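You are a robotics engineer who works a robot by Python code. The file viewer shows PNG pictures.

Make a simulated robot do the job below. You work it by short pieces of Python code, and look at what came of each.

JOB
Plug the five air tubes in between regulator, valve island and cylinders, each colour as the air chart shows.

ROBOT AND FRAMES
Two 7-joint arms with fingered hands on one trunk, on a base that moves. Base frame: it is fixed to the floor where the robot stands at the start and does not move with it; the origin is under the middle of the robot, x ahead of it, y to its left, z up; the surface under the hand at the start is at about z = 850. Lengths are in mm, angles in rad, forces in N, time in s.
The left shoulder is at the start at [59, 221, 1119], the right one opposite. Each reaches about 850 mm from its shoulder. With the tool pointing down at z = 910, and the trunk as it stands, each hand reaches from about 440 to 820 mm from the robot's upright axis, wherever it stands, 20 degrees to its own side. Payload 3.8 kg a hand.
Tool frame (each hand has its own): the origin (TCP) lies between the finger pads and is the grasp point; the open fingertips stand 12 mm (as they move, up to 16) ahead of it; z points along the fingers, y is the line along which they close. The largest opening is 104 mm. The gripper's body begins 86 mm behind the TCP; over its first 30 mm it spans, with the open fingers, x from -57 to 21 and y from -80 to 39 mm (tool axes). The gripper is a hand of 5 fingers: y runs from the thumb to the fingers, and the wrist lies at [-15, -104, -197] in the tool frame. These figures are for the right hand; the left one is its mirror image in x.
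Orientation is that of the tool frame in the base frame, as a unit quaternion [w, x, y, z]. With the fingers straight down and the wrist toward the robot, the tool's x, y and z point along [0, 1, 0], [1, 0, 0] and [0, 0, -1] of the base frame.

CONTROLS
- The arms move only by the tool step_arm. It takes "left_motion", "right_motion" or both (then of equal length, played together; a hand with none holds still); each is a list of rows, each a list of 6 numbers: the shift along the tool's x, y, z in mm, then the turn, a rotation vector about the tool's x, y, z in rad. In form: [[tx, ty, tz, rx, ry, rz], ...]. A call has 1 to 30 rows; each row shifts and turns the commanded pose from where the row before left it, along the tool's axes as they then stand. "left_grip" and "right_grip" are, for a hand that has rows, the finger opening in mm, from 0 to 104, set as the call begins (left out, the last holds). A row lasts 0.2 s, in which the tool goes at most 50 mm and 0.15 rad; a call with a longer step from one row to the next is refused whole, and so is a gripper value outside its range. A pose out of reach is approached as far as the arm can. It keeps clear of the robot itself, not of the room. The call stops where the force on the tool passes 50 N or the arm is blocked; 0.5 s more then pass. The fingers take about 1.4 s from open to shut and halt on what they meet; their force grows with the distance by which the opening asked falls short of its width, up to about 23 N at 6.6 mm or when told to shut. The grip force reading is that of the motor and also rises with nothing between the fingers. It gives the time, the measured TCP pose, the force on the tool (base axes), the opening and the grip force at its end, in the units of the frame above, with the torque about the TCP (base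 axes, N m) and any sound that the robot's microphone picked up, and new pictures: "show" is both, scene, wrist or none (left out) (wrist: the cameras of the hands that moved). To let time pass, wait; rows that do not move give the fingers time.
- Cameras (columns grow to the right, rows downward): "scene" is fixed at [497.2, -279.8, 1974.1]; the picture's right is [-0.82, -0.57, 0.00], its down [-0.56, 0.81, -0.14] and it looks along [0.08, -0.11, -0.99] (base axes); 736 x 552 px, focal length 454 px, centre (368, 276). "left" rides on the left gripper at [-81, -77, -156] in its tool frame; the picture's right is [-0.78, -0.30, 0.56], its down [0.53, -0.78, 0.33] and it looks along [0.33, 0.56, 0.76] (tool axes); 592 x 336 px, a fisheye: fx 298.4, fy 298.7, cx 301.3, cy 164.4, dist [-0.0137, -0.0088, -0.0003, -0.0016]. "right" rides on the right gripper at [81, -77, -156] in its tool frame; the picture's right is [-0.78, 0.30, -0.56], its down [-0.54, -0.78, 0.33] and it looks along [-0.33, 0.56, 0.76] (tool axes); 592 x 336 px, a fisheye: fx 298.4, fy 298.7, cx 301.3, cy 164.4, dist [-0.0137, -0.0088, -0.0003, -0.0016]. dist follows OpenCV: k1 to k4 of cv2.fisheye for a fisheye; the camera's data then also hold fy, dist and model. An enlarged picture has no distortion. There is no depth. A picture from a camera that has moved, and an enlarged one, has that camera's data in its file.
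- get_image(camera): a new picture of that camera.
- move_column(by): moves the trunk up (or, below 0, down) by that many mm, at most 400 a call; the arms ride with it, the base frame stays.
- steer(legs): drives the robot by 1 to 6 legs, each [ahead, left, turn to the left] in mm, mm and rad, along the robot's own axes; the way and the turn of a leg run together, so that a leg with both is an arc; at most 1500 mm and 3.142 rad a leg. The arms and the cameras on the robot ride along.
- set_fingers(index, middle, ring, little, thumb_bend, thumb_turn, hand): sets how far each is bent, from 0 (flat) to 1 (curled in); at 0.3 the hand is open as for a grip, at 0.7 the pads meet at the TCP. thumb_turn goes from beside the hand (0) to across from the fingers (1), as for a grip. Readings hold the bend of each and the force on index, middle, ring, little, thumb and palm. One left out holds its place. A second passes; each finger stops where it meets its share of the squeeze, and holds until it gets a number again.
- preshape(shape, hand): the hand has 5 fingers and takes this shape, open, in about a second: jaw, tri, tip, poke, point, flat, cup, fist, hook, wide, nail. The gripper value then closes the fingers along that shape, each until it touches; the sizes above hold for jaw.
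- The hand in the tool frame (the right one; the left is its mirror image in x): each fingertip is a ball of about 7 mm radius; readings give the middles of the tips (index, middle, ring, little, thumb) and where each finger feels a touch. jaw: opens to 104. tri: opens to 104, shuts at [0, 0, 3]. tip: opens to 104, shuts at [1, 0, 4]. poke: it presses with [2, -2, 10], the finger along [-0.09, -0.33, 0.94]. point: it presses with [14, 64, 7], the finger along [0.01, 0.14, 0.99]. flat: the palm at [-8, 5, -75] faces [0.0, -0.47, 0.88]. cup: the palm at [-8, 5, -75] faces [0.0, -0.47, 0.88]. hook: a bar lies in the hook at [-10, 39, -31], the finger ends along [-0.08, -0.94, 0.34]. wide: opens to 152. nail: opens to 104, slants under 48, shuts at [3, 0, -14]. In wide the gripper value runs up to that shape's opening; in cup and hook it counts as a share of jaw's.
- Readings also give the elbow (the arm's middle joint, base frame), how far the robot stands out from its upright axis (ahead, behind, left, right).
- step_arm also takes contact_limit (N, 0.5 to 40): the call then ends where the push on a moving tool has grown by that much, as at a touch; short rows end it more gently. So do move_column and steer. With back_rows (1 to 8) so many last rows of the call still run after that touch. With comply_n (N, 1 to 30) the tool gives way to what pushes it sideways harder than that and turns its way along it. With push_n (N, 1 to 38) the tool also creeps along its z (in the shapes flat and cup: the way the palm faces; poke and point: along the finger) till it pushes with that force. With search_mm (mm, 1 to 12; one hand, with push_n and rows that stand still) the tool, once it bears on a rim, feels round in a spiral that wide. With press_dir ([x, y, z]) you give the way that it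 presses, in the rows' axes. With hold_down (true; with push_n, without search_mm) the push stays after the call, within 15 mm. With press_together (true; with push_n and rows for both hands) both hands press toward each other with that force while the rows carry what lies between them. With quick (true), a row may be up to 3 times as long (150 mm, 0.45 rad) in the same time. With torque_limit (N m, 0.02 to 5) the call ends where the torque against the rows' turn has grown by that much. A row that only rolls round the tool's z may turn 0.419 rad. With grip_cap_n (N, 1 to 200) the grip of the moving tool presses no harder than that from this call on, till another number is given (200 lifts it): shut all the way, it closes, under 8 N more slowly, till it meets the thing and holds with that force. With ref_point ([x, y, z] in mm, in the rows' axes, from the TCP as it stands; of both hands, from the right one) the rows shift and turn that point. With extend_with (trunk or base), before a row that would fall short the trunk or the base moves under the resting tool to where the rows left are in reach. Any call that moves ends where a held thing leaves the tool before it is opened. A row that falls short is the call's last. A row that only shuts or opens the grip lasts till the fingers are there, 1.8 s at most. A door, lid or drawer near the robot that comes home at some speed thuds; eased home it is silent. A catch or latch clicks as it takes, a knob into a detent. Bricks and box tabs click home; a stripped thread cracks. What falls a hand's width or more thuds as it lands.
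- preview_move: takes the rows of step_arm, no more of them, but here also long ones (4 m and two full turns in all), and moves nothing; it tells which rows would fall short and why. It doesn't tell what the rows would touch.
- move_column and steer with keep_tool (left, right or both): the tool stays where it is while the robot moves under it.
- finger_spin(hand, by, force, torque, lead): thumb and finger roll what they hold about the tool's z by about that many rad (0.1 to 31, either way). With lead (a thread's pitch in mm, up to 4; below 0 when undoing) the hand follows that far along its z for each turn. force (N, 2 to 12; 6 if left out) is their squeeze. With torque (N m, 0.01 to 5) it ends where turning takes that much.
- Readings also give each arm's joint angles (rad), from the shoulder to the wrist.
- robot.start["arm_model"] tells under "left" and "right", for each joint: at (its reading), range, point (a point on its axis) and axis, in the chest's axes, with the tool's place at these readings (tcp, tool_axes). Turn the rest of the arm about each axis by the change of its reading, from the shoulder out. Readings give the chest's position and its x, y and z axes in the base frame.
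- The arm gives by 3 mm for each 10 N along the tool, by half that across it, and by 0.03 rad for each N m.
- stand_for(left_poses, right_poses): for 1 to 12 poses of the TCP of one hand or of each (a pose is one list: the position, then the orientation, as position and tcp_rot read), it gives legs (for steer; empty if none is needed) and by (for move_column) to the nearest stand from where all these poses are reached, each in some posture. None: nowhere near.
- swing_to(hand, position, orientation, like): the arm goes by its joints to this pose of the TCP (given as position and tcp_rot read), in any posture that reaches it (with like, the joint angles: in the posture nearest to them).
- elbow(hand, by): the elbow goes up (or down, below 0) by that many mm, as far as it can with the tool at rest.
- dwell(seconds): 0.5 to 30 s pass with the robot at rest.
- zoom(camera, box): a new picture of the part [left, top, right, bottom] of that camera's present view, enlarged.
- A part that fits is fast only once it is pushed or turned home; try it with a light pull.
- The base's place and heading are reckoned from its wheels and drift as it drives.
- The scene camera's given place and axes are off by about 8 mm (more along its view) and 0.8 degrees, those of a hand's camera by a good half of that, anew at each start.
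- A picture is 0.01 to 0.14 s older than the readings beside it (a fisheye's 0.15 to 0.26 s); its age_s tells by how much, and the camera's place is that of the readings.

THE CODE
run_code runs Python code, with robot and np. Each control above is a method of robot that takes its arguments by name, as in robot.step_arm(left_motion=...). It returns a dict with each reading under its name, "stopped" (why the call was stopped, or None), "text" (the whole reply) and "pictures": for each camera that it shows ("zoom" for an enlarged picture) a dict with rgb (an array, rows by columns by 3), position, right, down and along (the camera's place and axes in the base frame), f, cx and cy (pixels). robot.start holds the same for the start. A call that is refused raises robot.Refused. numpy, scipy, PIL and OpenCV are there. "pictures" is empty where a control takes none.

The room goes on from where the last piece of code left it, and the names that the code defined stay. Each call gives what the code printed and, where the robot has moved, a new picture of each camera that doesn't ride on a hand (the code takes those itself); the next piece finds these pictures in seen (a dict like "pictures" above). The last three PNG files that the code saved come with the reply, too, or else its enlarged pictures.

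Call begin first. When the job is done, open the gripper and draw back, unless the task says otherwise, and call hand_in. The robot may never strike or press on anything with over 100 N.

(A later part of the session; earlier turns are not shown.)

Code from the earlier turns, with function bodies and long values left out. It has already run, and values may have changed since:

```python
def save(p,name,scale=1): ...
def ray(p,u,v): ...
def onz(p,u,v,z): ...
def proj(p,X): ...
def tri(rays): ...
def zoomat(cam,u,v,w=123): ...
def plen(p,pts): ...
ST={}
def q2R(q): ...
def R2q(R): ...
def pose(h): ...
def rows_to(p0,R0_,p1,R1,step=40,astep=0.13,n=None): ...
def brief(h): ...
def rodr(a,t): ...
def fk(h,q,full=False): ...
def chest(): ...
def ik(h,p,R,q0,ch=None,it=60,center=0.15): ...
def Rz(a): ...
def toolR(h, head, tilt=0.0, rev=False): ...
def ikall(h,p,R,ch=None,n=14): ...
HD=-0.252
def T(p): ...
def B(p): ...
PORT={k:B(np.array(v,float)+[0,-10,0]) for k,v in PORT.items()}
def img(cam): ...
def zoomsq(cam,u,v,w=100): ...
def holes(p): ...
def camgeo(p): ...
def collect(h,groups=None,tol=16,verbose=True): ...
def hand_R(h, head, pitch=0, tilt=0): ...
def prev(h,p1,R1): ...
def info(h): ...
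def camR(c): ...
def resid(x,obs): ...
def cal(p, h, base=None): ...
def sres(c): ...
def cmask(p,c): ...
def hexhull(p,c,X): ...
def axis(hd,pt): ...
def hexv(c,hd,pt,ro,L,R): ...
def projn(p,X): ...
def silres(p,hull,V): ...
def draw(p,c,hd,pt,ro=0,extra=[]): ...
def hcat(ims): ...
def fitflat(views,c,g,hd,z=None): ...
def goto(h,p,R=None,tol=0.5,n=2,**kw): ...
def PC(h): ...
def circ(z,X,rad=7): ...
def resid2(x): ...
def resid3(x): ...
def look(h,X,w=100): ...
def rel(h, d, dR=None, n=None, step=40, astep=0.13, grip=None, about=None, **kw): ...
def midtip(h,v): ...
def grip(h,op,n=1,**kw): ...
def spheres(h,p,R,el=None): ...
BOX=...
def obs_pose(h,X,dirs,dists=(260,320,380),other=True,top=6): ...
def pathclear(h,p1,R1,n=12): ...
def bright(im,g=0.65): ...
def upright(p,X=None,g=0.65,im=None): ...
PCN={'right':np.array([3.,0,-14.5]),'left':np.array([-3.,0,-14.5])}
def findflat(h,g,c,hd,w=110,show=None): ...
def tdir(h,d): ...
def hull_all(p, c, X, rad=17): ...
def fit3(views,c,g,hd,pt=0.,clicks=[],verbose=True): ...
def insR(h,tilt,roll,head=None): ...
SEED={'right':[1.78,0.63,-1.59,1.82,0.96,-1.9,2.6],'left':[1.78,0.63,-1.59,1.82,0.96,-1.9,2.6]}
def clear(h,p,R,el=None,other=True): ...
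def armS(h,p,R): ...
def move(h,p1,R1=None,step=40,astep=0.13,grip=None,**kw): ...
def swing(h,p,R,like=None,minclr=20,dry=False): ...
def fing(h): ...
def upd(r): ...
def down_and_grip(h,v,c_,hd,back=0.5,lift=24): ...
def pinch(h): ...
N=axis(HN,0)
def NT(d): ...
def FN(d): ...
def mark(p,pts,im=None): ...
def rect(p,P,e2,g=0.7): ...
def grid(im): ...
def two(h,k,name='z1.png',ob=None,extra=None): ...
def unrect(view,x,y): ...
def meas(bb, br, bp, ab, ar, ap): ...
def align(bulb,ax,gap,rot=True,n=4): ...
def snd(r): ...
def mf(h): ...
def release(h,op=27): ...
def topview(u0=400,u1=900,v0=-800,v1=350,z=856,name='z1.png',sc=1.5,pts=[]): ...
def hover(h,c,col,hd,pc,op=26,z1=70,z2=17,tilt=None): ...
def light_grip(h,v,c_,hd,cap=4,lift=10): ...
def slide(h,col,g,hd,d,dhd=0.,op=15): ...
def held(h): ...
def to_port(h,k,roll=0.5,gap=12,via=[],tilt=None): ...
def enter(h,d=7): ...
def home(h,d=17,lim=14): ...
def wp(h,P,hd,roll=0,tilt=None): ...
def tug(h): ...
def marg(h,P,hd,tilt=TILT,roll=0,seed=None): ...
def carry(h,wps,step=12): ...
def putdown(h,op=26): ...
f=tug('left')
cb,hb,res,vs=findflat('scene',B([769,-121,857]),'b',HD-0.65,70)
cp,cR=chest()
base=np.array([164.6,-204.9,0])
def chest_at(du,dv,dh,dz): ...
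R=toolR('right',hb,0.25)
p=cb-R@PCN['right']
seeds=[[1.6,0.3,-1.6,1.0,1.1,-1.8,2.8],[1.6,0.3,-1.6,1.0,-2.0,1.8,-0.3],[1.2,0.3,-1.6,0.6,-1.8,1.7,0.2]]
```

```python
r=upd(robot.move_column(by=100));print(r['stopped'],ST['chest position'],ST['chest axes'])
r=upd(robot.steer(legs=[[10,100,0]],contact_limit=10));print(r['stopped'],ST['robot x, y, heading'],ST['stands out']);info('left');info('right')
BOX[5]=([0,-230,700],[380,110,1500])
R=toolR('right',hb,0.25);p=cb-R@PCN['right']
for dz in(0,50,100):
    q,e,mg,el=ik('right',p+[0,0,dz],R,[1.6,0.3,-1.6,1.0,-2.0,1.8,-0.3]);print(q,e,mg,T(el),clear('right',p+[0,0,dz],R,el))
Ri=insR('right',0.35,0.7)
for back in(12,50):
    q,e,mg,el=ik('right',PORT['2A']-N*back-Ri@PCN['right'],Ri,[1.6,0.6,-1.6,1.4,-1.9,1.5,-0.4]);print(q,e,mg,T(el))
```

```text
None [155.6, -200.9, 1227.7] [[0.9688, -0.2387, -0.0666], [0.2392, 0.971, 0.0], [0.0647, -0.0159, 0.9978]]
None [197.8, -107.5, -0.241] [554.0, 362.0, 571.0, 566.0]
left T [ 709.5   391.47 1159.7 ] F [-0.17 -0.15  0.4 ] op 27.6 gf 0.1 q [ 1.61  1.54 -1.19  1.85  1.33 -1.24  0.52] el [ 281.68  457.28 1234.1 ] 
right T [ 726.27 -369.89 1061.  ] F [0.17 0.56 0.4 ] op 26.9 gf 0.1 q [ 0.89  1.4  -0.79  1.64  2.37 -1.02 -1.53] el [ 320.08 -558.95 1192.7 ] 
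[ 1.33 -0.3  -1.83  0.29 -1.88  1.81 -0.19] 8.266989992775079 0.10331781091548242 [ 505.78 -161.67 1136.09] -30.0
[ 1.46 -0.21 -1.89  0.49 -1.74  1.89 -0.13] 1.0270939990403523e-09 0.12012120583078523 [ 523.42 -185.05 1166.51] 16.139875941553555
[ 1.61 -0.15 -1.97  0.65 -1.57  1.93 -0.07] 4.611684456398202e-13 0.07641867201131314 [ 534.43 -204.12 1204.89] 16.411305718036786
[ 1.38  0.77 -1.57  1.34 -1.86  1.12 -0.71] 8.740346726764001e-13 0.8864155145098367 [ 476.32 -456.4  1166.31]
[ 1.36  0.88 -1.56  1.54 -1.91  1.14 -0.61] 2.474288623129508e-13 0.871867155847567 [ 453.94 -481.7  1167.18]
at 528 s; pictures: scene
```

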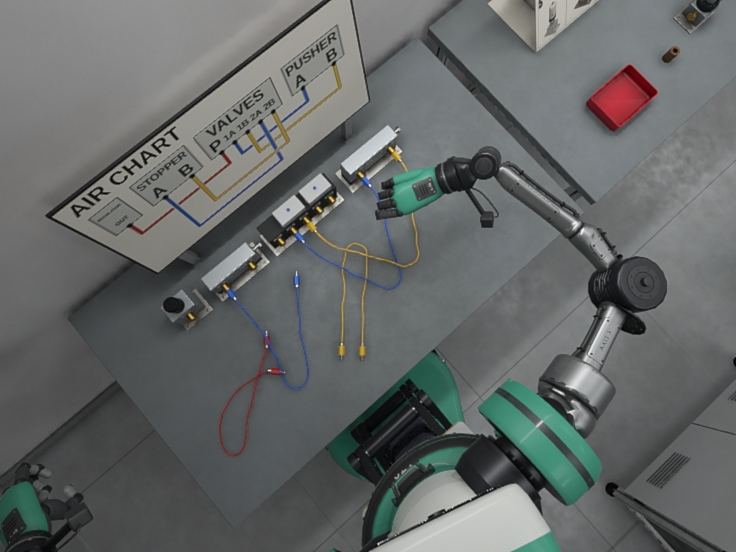

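```python
move('right',B([600,-400,1050]),hand_R('right',0.9,0.0));upd(robot.dwell(seconds=0.5));info('right')
a=cal(robot.zoom(camera='scene',box=[310,330,510,480])['pictures']['zoom'],'scene')
pf=img('right');b=look('right',B([370,-60,720]),260)
pts=[B([u,v,z]) for u in(370,) for v in(-60-100,) for z in(700,)]
save(hcat([bright(a['rgb']),bright(b['rgb']),pf['rgb']]),'z1.png')
```

```text
right T [ 600.46 -400.22 1048.8 ] F [0.22 0.37 0.4 ] op 26.9 gf 0.2 q [ 0.81  1.86 -0.8   2.09  2.16 -0.92 -0.75] el [ 227.9  -563.47 1287.9 ]
at 530 s; pictures: scene, z1.png
```

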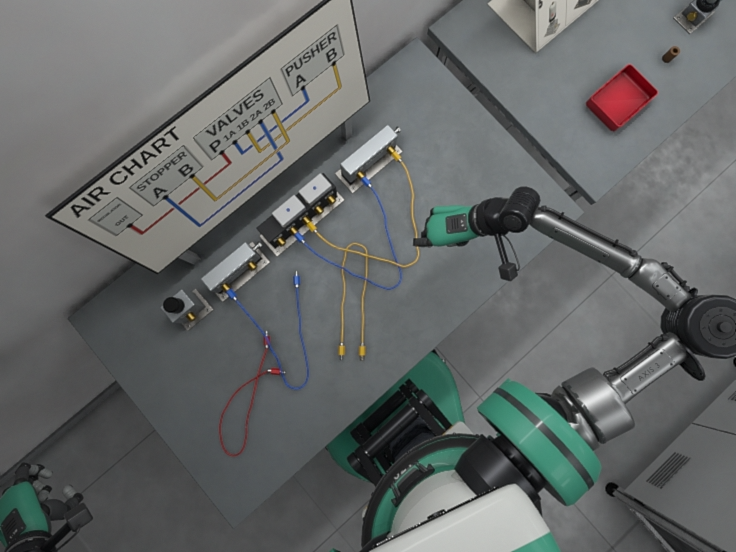

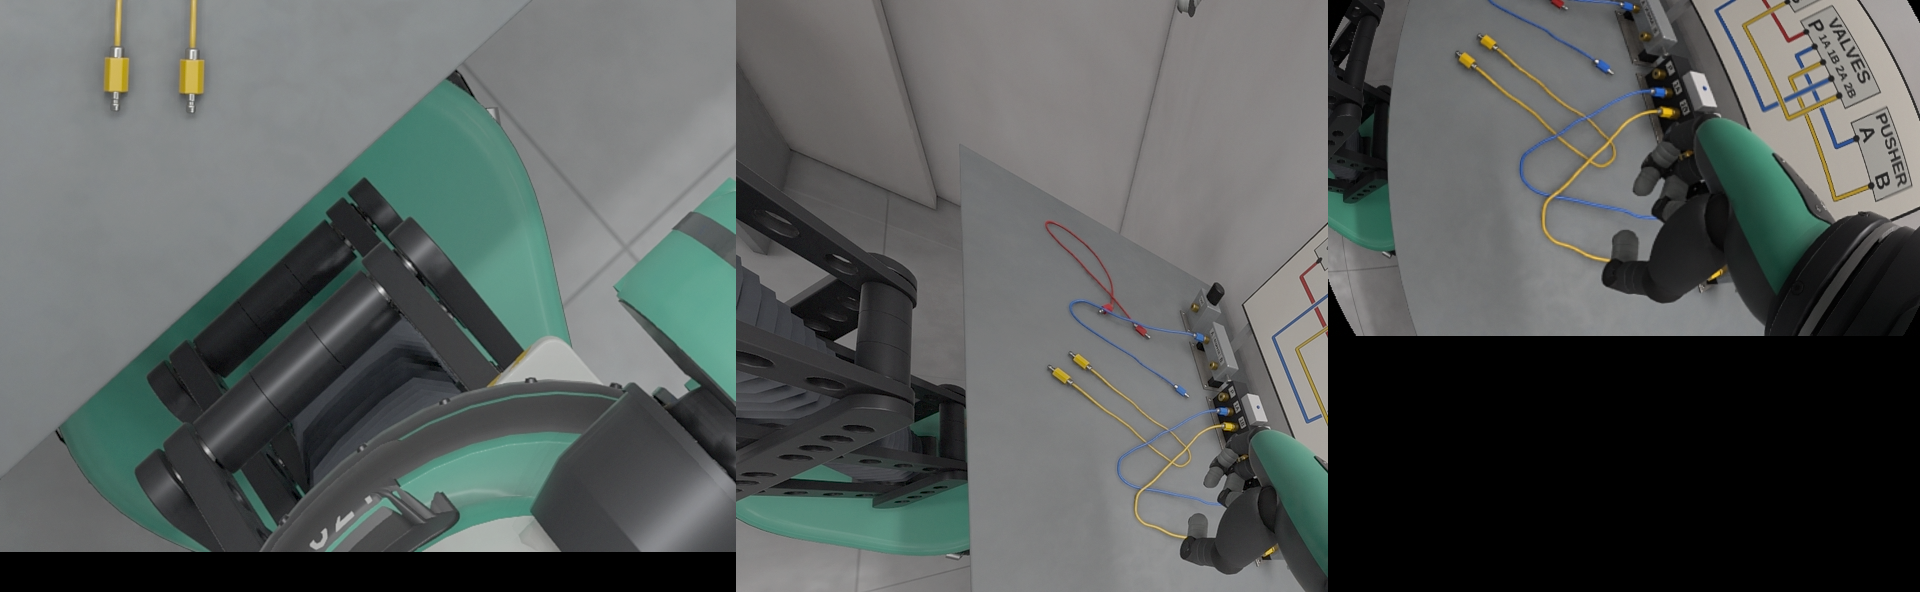

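```python
for s_,h_2 in[((383,283),(149,398)),((213,452),(149,295))]:
    X,e=tri([ray(a,*s_),ray(b,*h_2)]);print(T(X),e)
for (u,v) in[(178,340),(176,420)]:
    o,d=ray(b,u,v);print([T(o+d*(z-o[2])/d[2]) for z in(700,760,820)])
print(T(onz(b,228,340,850)))
```

```text
[ 328.48 -137.72  760.39] [np.float64(2.376277527214439), np.float64(2.376277527214352)]
[327.06  25.56 782.45] [np.float64(0.16525285502041623), np.float64(0.16525285502048795)]
[array([331.52,  21.46, 700.  ]), array([349.26, -28.88, 760.  ]), array([367.  , -79.21, 820.  ])]
[array([ 333.05, -139.67,  700.  ]), array([ 350.61, -171.17,  760.  ]), array([ 368.18, -202.66,  820.  ])]
[419.91 -89.14 850.  ]
at 530 s; pictures: none, as the robot has not moved
```

```python
r=upd(robot.steer(legs=[[22,0,0]],contact_limit=10));print(r['stopped'],T(np.r_[ST['robot x, y, heading'][:2],0]),ST['robot x, y, heading'])
BOX[5]=([0,-230,700],[385,110,1500])
R=toolR('right',hb,0.25);p=cb-R@PCN['right']
for dz in(0,50):
    q,e,mg,el=ik('right',p+[0,0,dz],R,[1.6,0.3,-1.6,1.0,-2.0,1.8,-0.3]);print(q,e,mg,T(el))
SEED['right']=[1.5,0.6,-1.6,1.3,-1.9,1.5,-0.5]
P1=wp('right',[730,-300,1010],0.2,0.2,0.3)
swing('right',*P1,like=[1.5,1.0,-1.6,1.8,-2.0,1.5,-0.6],dry=True)
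Ri=insR('right',0.3,0.7)
oth=[armS('right',PORT[k]-N*30-Ri@PCN['right'],Ri) for k in('2A','2B')]+[armS('right',p+[0,0,20],R)]
ST['left_joint angles_']=ST['left_joint angles'];ST['left_joint angles']=[1.47,1.35,-1.37,1.66,-0.13,1.08,0.83]
op=obs_pose('left',PORT['2A']-N*15,[B([-0.35,0.9,0.3]),B([-0.45,0.86,0.3]),B([-0.27,0.92,0.3])],dists=(620,700),other=oth)
ST['left_joint angles']=ST.pop('left_joint angles_')
```

```text
None [240.88 -53.22   0.  ] [220.0, -111.6, -0.239]
[ 1.37 -0.19 -1.9   0.54 -1.77  1.83 -0.05] 5.676644405972529e-11 0.17988995859524337 [ 539.11 -191.71 1143.23]
[ 1.53 -0.11 -1.97  0.74 -1.61  1.87  0.02] 4.633683781497817e-13 0.13747759126872428 [ 554.27 -214.51 1183.29]
ik [ 1.76  1.02 -1.8   2.03 -2.06  1.61 -0.6 ] err 0.0 mg 0.40 el [ 450.81 -508.01 1241.21] clear [175. 152. 118. 117. 126. 116. 126. 152. 168. 166. 166. 133. 105. 102.  81.]
not moved
T [688.26 196.05 951.5 ] z [ 0.17 -0.64 -0.75] clr 75 mg 0.55 D 620 (480, 90) [ 1.02  1.55 -1.47  1.96  0.06  0.27  1.79] el [ 293.96  456.95 1207.04]
T [737.61 208.88 949.03] z [ 0.08 -0.66 -0.74] clr 73 mg 0.84 D 620 (480, 90) [ 1.22  1.37 -1.6   1.67 -0.18  0.49  2.06] el [ 343.45  446.13 1189.5 ]
T [710.56 199.07 976.29] z [ 0.29 -0.57 -0.77] clr 96 mg 0.57 D 620 (480, 90) [ 1.07  1.53 -1.47  1.94  0.18  0.31  1.46] el [ 298.38  456.46 1206.67]
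T [760.94 209.96 973.01] z [ 0.21 -0.61 -0.77] clr 80 mg 0.87 D 620 (480, 90) [ 1.22  1.34 -1.54  1.64 -0.1   0.51  1.77] el [ 349.79  444.08 1187.84]
T [768.68 214.7  942.29] z [-0.02 -0.69 -0.73] clr 66 mg 0.81 D 620 (480, 90) [ 1.32  1.21 -1.68  1.42 -0.23  0.67  2.19] el [ 386.22  429.45 1181.69]
T [678.7  167.75 957.41] z [ 0.19 -0.84 -0.5 ] clr 73 mg 0.51 D 620 (470, 170) [ 0.95  1.53 -1.52  2.    0.79  0.34  1.42] el [ 296.7   456.11 1199.72]
at 531 s; pictures: scene
```

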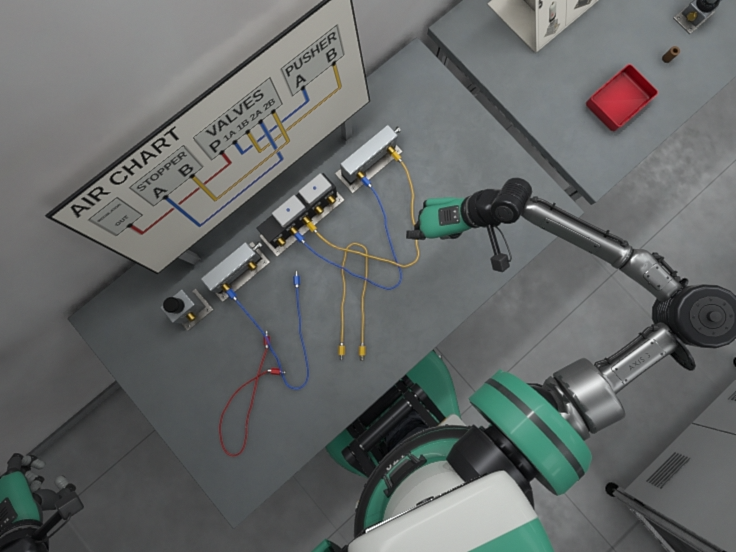

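```python
OBSL2=op[3]
swing('left',*OBSL2,like=[1.22,1.34,-1.54,1.64,-0.1,0.51,1.77])
swing('right',*P1,like=[1.5,1.0,-1.6,1.8,-2.0,1.5,-0.6])
upd(robot.dwell(seconds=0.5))
for h,ks in(('left',['SB','P','2B']),('right',['2A','2B'])):
  for k in ks:
    z=look(h,PORT[k],70);hs=holes(z)
    if hs:
        uv=projn(z,PORT[k])[0];hh_=min(hs,key=lambda a:np.hypot(a[0]-uv[0],a[1]-uv[1]));o,d=ray(z,hh_[0],hh_[1]);e=PORT[k]-o;print(h,k,'seen - model',NT(-(e-d*(e@d))))
save(hcat([img('left')['rgb'],img('right')['rgb']]),'z1.png')
```

```text
ik [ 1.1   1.34 -1.41  1.64 -0.16  0.52  1.82] err 0.0 mg 0.87 el [ 347.26  443.91 1181.6 ] clear [192. 174. 159. 145. 130. 116. 100.  85.  72.  65.  67.  78.  96.  81.  80.]
left T [760.28 209.9  973.3 ] F [ 0.17  0.15 -0.1 ] op 27.6 gf 0.0 q [ 1.14  1.35 -1.45  1.65 -0.14  0.51  1.8 ] el [ 346.58  447.04 1186.1 ] 
ik [ 1.76  1.02 -1.8   2.04 -2.06  1.61 -0.6 ] err 0.0 mg 0.39 el [ 451.9  -508.91 1240.67] clear [176. 150. 117. 117. 125. 115. 125. 151. 167. 166. 166. 133. 105. 102.  81.]
right T [ 730.59 -297.63  996.3 ] F [-0.27  0.65 -0.4 ] op 26.9 gf 0.1 q [ 1.71  1.02 -1.74  2.04 -2.08  1.63 -0.61] el [ 452.47 -508.44 1235.5 ] 
left SB seen - model [-0.53 -0.07 -0.53]
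left P seen - model [-0.57  0.   -0.7 ]
left 2B seen - model [ 57.07  50.65 -47.59]
right 2A seen - model [ 0.89 -0.31  0.32]
right 2B seen - model [ 0.83 -0.36  0.36]
at 540 s; pictures: scene, z1.png
```

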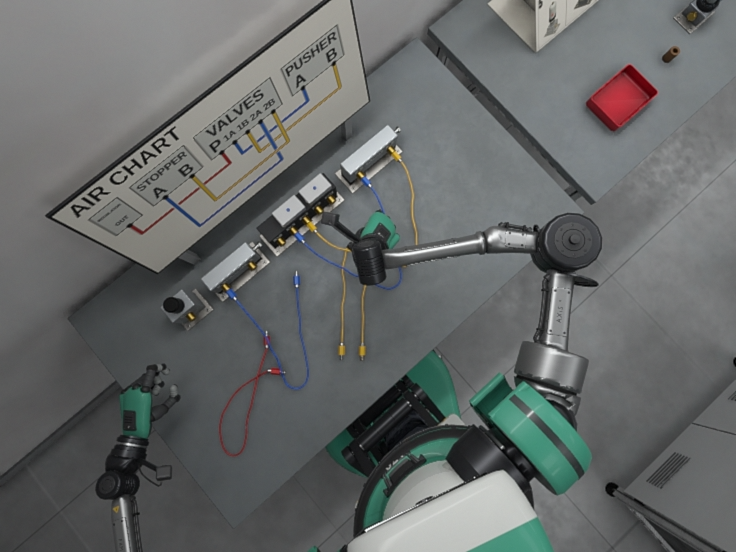

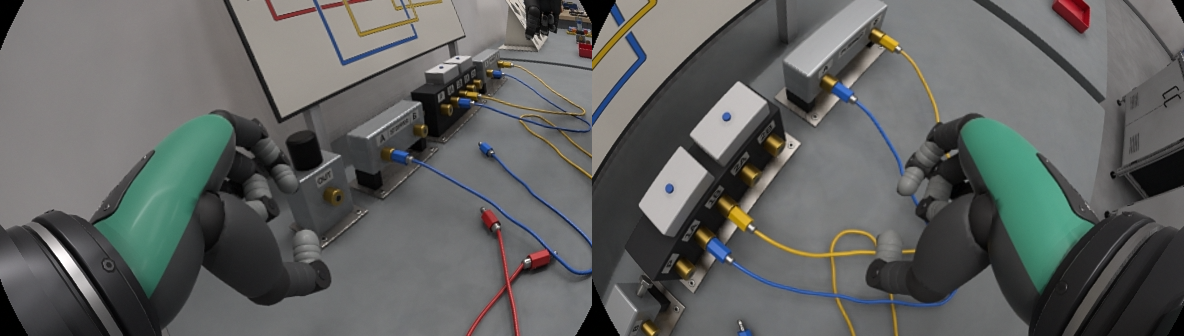

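```python
P2=wp('right',[770,-170,945],-0.35,0.1,0.25);print(prev('right',*P2)['text'][:100])
move('right',*P2);info('right')
out=hover('right',cb,'b',hb,PCN['right'],op=25,tilt=0.25,z1=50)
if out:
    c_,h_,res,v=out;save(hcat([bright(v['ov']),v['full'],img('left')['rgb']]),'z1.png')
```

```text
every row is in reach
right fingertips at the last pose, as now bent (base frame): [[691.0, -373.0, 
right T [ 773.11 -170.41  931.2 ] F [-0.99 -0.15  0.5 ] op 26.9 gf 0.0 q [ 1.63  0.28 -1.84  1.33 -1.81  1.82 -0.07] el [ 561.82 -327.97 1213.4 ] 
right T [ 767.69 -120.49  859.3 ] F [ 0.33  1.12 -0.4 ] op 25.9 gf 0.0 q [ 1.41 -0.13 -1.85  0.66 -1.79  1.87 -0.  ] el [ 550.   -205.86 1155.8 ] 
right plug [ 769.64 -122.25  857.  ] hd -0.584 roll 0.22 res 0.72
mid-plug [-3.4   1.03 16.56] dhd 0.067
at 544 s; pictures: scene, z1.png
```

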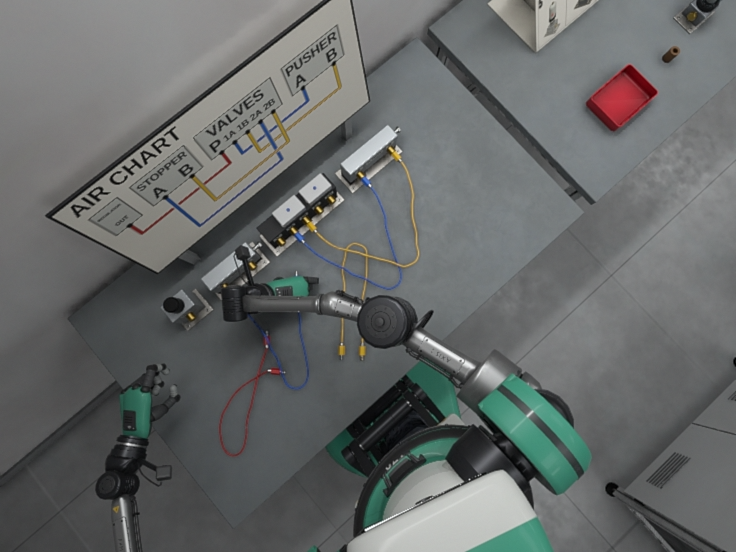

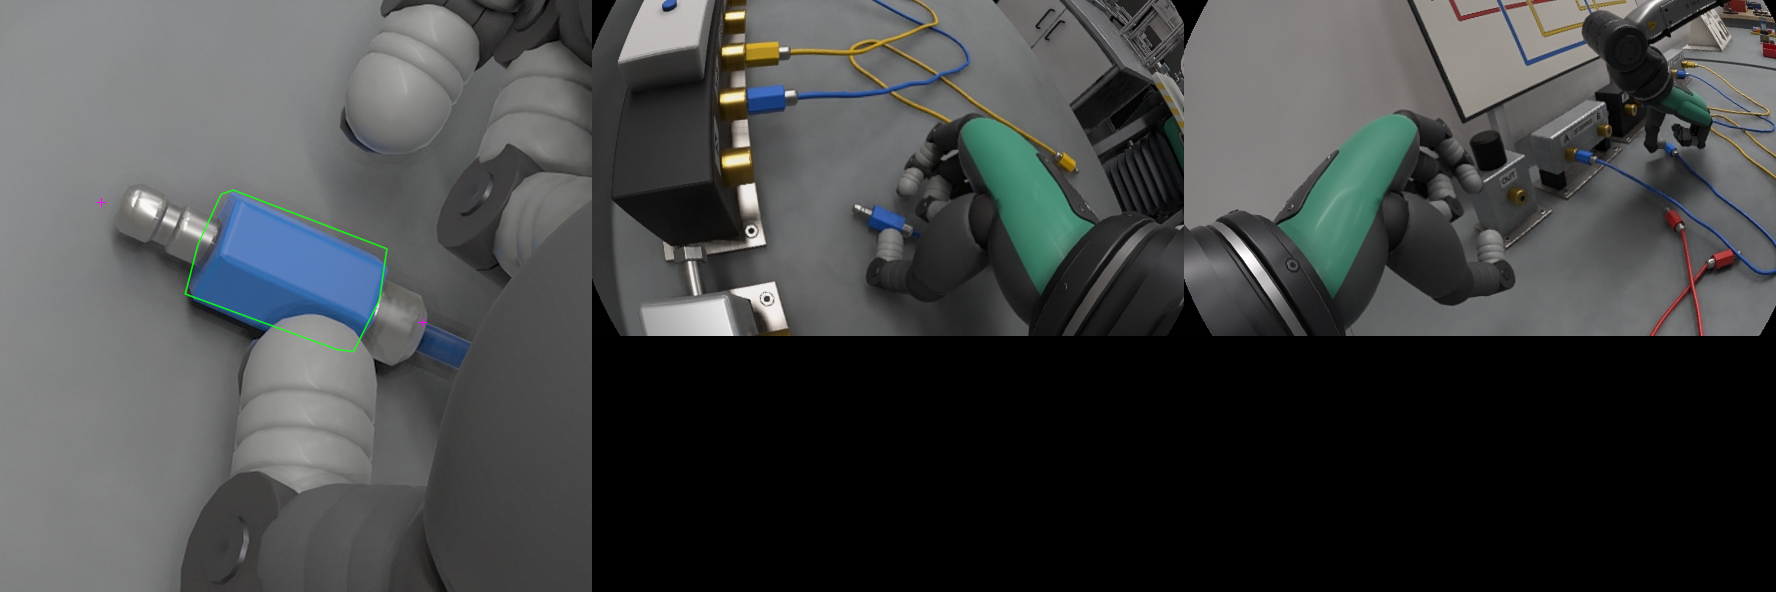

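```python
b0=down_and_grip('right',v,c_+0.6*axis(hb+np.pi/2,0),hb,back=2)
if held('right'):
    if to_port('right','2A',roll=0.7,tilt=0.38,via=[wp('right',[772,-135,935],-0.55,0.1),wp('right',[775,-220,950],-0.35,0.4,0.3),wp('right',[785,-290,935],-0.1,0.65,0.35)]): two('right','2A')
```

```text
STOPPED stopped in row 8 (right hand): the force on the tool changed by as much as was asked; the commanded pose now lies on the row's line, as far along as the tool got
right op 25.6 gf 0.0 ff [0.1, 0.0, 0.0, 0.1, 2.1, 0.0] tips [2.8, 19.5, -13.5] [1.4, -19.3, -15.4] F [-0.72 -0.81  2.7 ]
 touch [None, None, None, None, [-2.3, -24.4, -7.4]] z 843.6
right op 11.3 gf 4.9 ff [6.9, 0.0, 0.1, 0.0, 6.6, 0.2] tips [4.2, 11.7, -14.0] [3.3, -13.4, -16.2] F [-0.68 -0.17  4.4 ]
right op 8.4 gf 10.0 ff [11.3, 0.0, 0.0, 0.1, 11.4, 0.1] tips [3.0, 10.0, -13.9] [3.3, -13.7, -15.1] F [ 0.48  0.12 -1.1 ]
 touch [[2.4, 5.8, -14.1], None, None, None, [3.4, -9.0, -14.0]]
right T [ 815.31 -263.33  887.1 ] F [-0.54  0.48 -0.6 ] op 7.4 gf 10.2 q [ 1.49  0.91 -1.75  1.61 -1.9   1.05 -0.51] el [ 472.8  -488.34 1190.5 ] 
right op 7.4 gf 10.2 ff [10.1, 0.0, 0.0, 0.1, 10.1, 0.0] tips [2.2, 9.1, -13.2] [3.3, -13.7, -15.1] F [-0.54  0.48 -0.6 ]
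at 559 s; pictures: scene, z1.png
```

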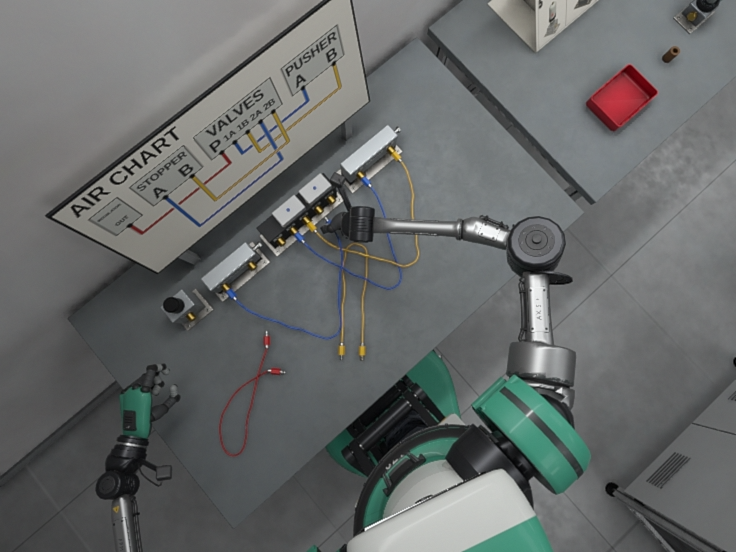

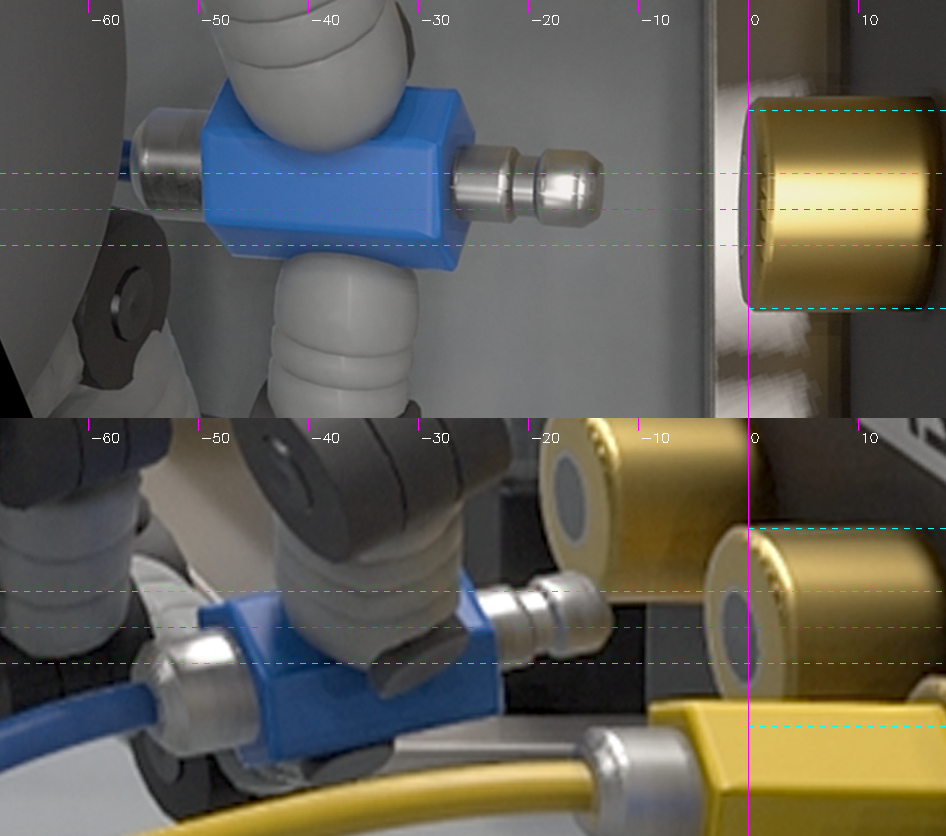

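```python
bulb,ax=meas((568,188),(170,162),(750,204),(578,613),(205,692),(740,635))
align(bulb,ax,5,n=5);info('right');two('right','2A')
```

```text
bulb [-15.91   1.09   2.37] miss 0.71 axis [ 98.08 -10.68  16.33]
right T [ 819.   -267.64  889.4 ] F [-0.44  0.09 -0.2 ] op 7.4 gf 10.4 q [ 1.5   0.81 -1.72  1.39 -1.67  1.18 -0.82] el [ 492.95 -464.77 1190.1 ]
at 561 s; pictures: scene, z1.png
```

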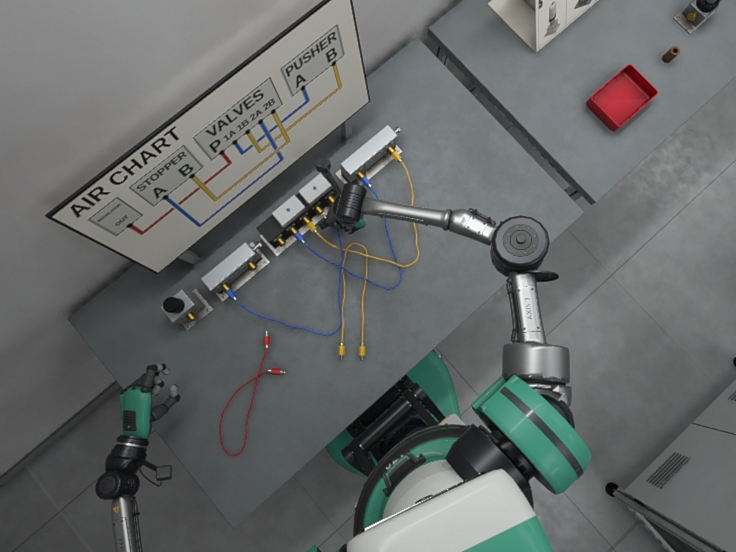

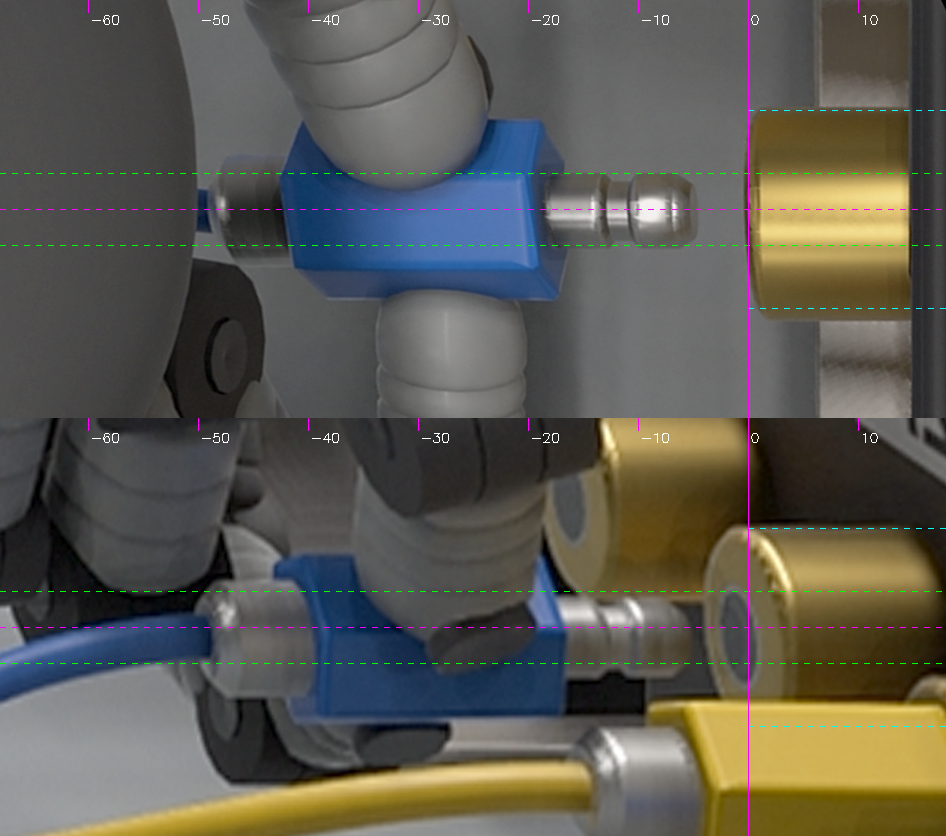

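```python
f=enter('right',9);two('right','2A','z1.png')
if np.linalg.norm(f)<4:
    ok=home('right',lim=17);print(ST.get('right_touch'));two('right','2A','z2.png')
```

```text
force [-2.04 -0.4  -1.02] pos [-19.25  -2.8    1.52]
SOUND ['heard: snap']
force [-14.6    3.05  -3.45] pos [-8.   -2.69  1.29]
right op 6.7 gf 23.4 ff [21.1, 0.1, 0.0, 0.0, 22.9, 0.1] tips [4.0, 10.0, -13.5] [1.1, -13.2, -15.8] F [-14.14   3.59  -2.2 ]
[[3.9, 5.6, -12.9], None, None, None, [3.2, -7.8, -13.8]]
at 569 s; pictures: scene, z1.png, z2.png
```

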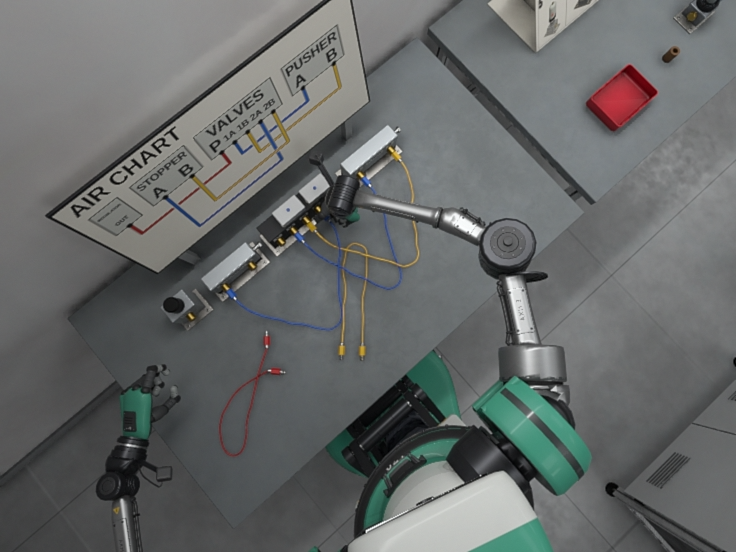

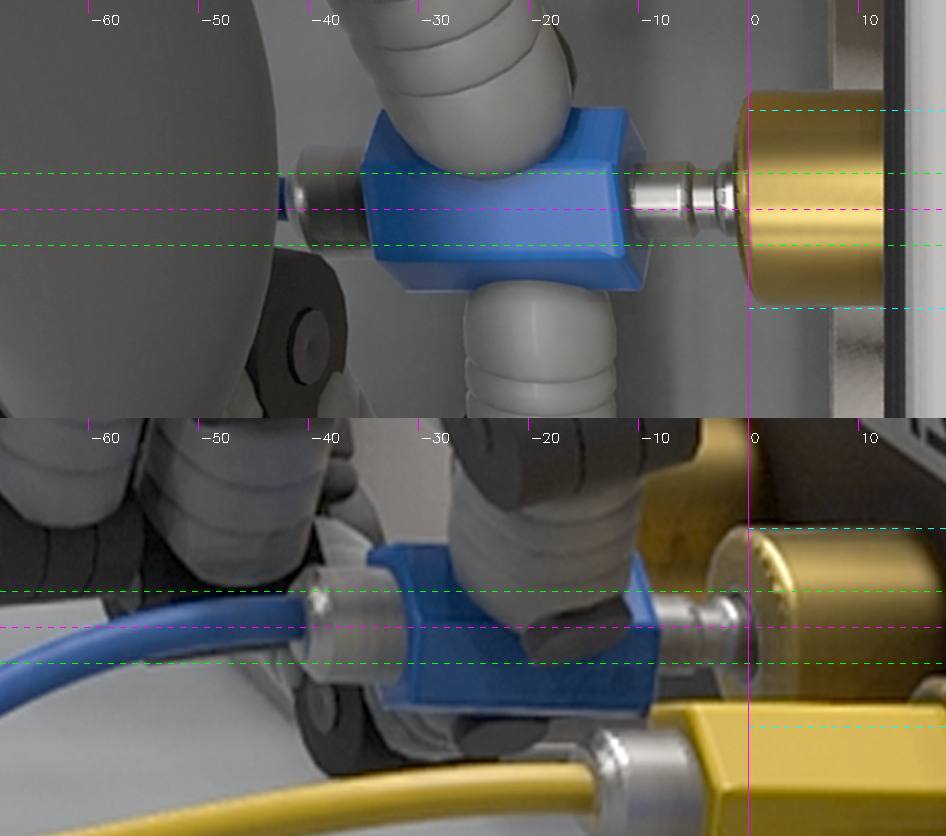

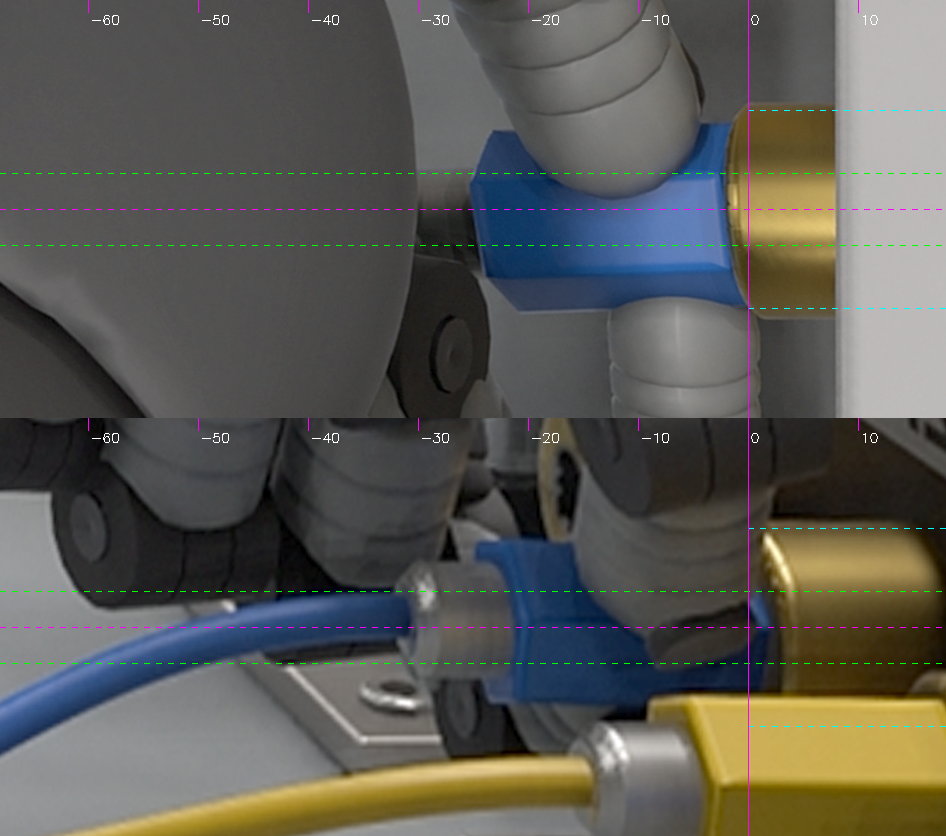

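```python
f=tug('right')
release('right')
move('right',*wp('right',[740,-470,1020],0.1,0.4,0.3));info('right')
topview(420,900,-450,300,sc=1.8)
```

```text
force [-14.53   3.33  -3.04] pos [-8.   -2.69  1.29]
force [-7.08  3.65 -3.58] pos [-9.05 -1.48  1.41]
force [-1.59  3.28 -3.78] pos [-9.97 -1.94  1.29]
force [ 1.15  3.38 -2.47] pos [-10.3   -2.02   1.09]
force [ 2.97  3.36 -2.99] pos [-10.8   -1.94   1.09]
force [ 5.26  3.58 -3.23] pos [-10.    -1.43   1.29]
right op 27.6 gf 0.0 ff [0.0, 0.1, 0.1, 0.0, 0.0, 0.1] tips [2.4, 21.6, -14.0] [1.5, -21.3, -15.5] F [-0.38 -0.92  0.4 ]
right T [ 797.06 -299.52  942.3 ] F [-0.41 -0.    0.4 ] op 26.9 gf 0.0 q [ 1.57  0.97 -1.67  1.56 -1.65  1.28 -0.83] el [ 464.49 -497.81 1209.4 ] 
right T [ 739.73 -463.91 1009.2 ] F [0.51 0.03 0.7 ] op 26.9 gf 0.0 q [ 1.68  1.4  -1.64  1.82 -1.9   1.41 -1.05] el [ 355.45 -560.78 1224.9 ]
at 582 s; pictures: scene, z1.png
```

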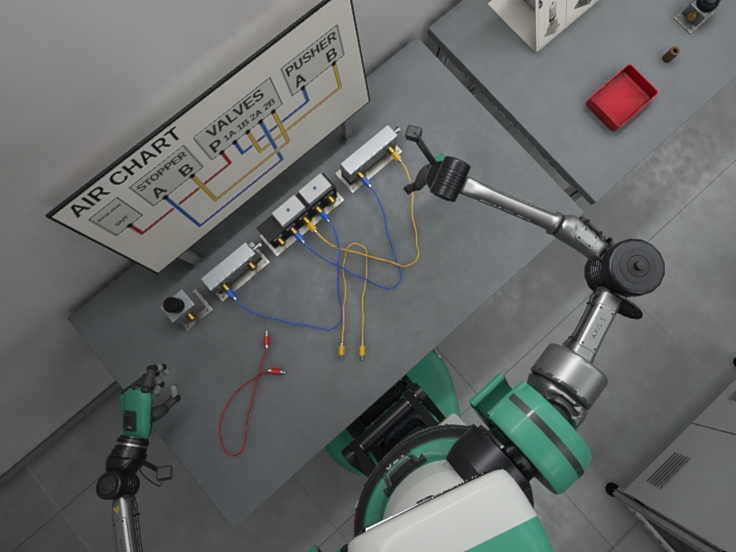

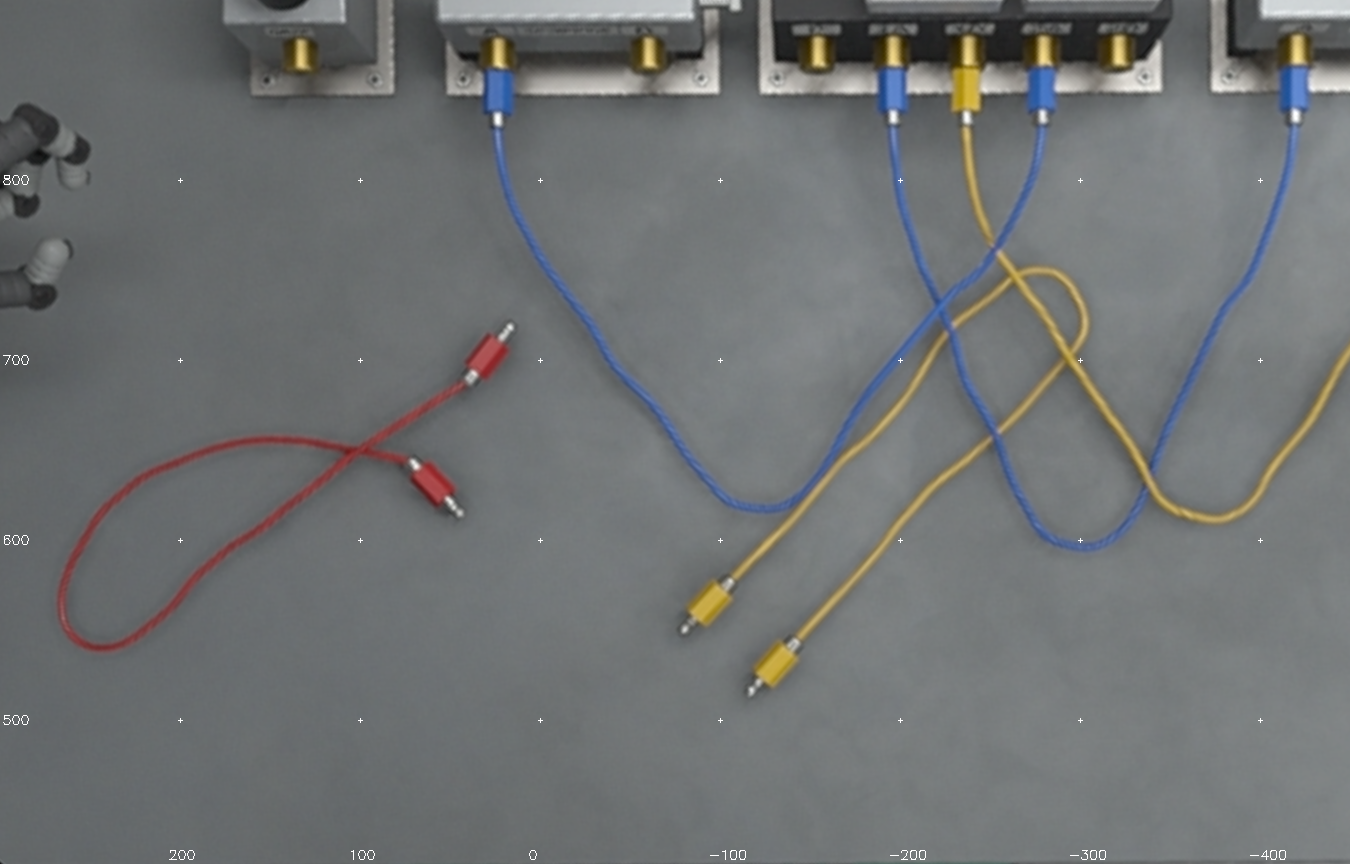

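```python
SEED['right']=[1.5,0.8,-1.5,1.6,1.2,-1.5,2.0]
for nm,P_,hd,ti,ro in[('y2',[531,-130,857],2.4,.25,0),('y2b',[510,-152,857],2.5,.25,0),('y1',[565,-94,857],2.4,.25,0),('out',[560,70,990],1.9,.5,0),('fw',[680,-60,1080],0.9,.6,0),('fw2',[720,-330,1050],0.2,.5,0.3),('2B',[836,-314,900],0,.2,.7),('SB',[836,-64,900],0,.2,.6),('SBpre',[800,-64,900],0,.35,.6)]:
    p,R=wp('right',P_,hd,ro,ti);q,e,mg,el=ik('right',p,R,[1.5,1.3,-1.5,2.0,1.6,-1.1,0.5]);print(nm,q,'%.1f %.2f'%(e,mg),T(el),'clr %.0f'%clear('right',p+[0,0,60],R,el))
P1=wp('right',[650,-330,1040],1.8,0,0.25)
swing('right',*P1,like=[1.5,1.5,-1.5,2.0,1.6,-1.0,0.3])
```

```text
y2 [ 0.82  1.17 -1.44  2.31  0.85 -0.65  0.49] 0.0 0.21 [ 372.21 -534.32 1125.51] clr 27
y2b [ 0.8   1.27 -1.43  2.34  1.01 -0.59  0.25] 0.0 0.18 [ 352.99 -546.78 1142.23] clr 14
y1 [ 0.89  1.   -1.44  2.19  0.88 -0.71  0.52] 0.0 0.33 [ 409.43 -506.16 1103.89] clr 27
out [ 1.13  0.49 -1.45  2.25  0.56 -1.2   1.6 ] 0.0 0.26 [ 510.76 -387.48 1096.22] clr 45
fw [ 1.42  0.59 -1.4   2.27  0.6  -1.76  2.38] 0.0 0.24 [ 525.96 -413.65 1174.21] clr 75
fw2 [ 1.4   1.25 -1.31  2.19  0.97 -1.6   2.52] 0.0 0.32 [ 391.42 -544.17 1203.78] clr 146
2B [ 1.26  0.82 -1.36  1.3   1.31 -1.28  2.18] 0.0 0.73 [ 479.99 -469.41 1150.14] clr -30
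SB [ 1.25  0.2  -1.3   1.08  1.   -1.49  2.54] 0.0 0.46 [ 544.68 -304.58 1122.3 ] clr -30
SBpre [ 0.93  0.22 -0.98  1.41  0.54 -1.66  2.64] 0.0 0.35 [ 502.81 -314.03 1048.54] clr 5
ik [ 1.32  1.68 -1.31  2.25  1.53 -0.82  0.45] err 0.0 mg 0.26 el [ 273.12 -570.72 1233.06] clear [ 79.  80.  87. 102. 124. 150. 148. 135. 127. 124. 131. 132. 116. 127. 147.]
right T [ 649.32 -329.3  1024.4 ] F [-0.2   0.36  0.  ] op 26.9 gf 0.1 q [ 1.3   1.69 -1.29  2.26  1.53 -0.81  0.45] el [ 271.74 -572.94 1234.6 ]
at 587 s; pictures: scene
```

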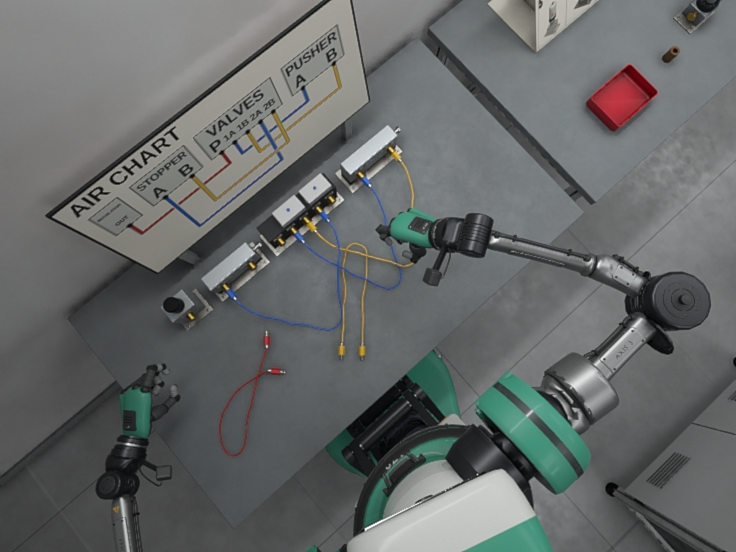

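```python
r=upd(robot.steer(legs=[[-30,0,0]],keep_tool='both'));print(r['stopped'],T(np.r_[ST['robot x, y, heading'][:2],0]));info('left');info('right')
BOX[5]=([0,-230,700],[355,110,1500])
cy,hy,res,vs=findflat('scene',B([531,-130,857]),'y',HD+2.4,70)
out=hover('right',cy,'y',hy,PCN['right'],op=25,tilt=0.25)
if out:
    c_,h_,res,v=out;save(hcat([bright(v['ov']),v['full'],img('left')['rgb']]),'z1.png')
```

```text
None [209.7  -58.46   0.  ]
left T [761.3  209.13 973.1 ] F [ 0.24  0.68 -0.1 ] op 27.6 gf 0.1 q [ 1.11  1.25 -1.38  1.53 -0.24  0.55  1.89] el [ 340.28  433.02 1170.9 ] 
right T [ 651.48 -329.67 1024.4 ] F [-0.19 -0.46 -0.1 ] op 26.9 gf 0.0 q [ 1.29  1.58 -1.27  2.15  1.53 -0.85  0.44] el [ 272.48 -568.21 1223.1 ] 
scene plug [ 530.52 -130.71  857.  ] hd 2.401 roll -0.25 res 0.10
SHORT by 4.1 mm 0.00 rad chest axes: [[0.9687, -0.2387, -0.068], [0.2392, 0.971, 0.0002], [0.066, -0.0165, 0.9977]]
right T [ 532.09 -131.07  859.4 ] F [ 0.17 -0.68  0.8 ] op 24.7 gf 0.0 q [ 1.01  1.16 -1.52  2.26  0.99 -0.64  0.45] el [ 362.46 -533.06 1140.1 ] 
right plug [ 533.54 -131.74  857.  ] hd 2.475 roll -0.00 res 0.41
mid-plug [ 0.07 -1.55 16.87] dhd 0.074
at 592 s; pictures: scene, z1.png
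```

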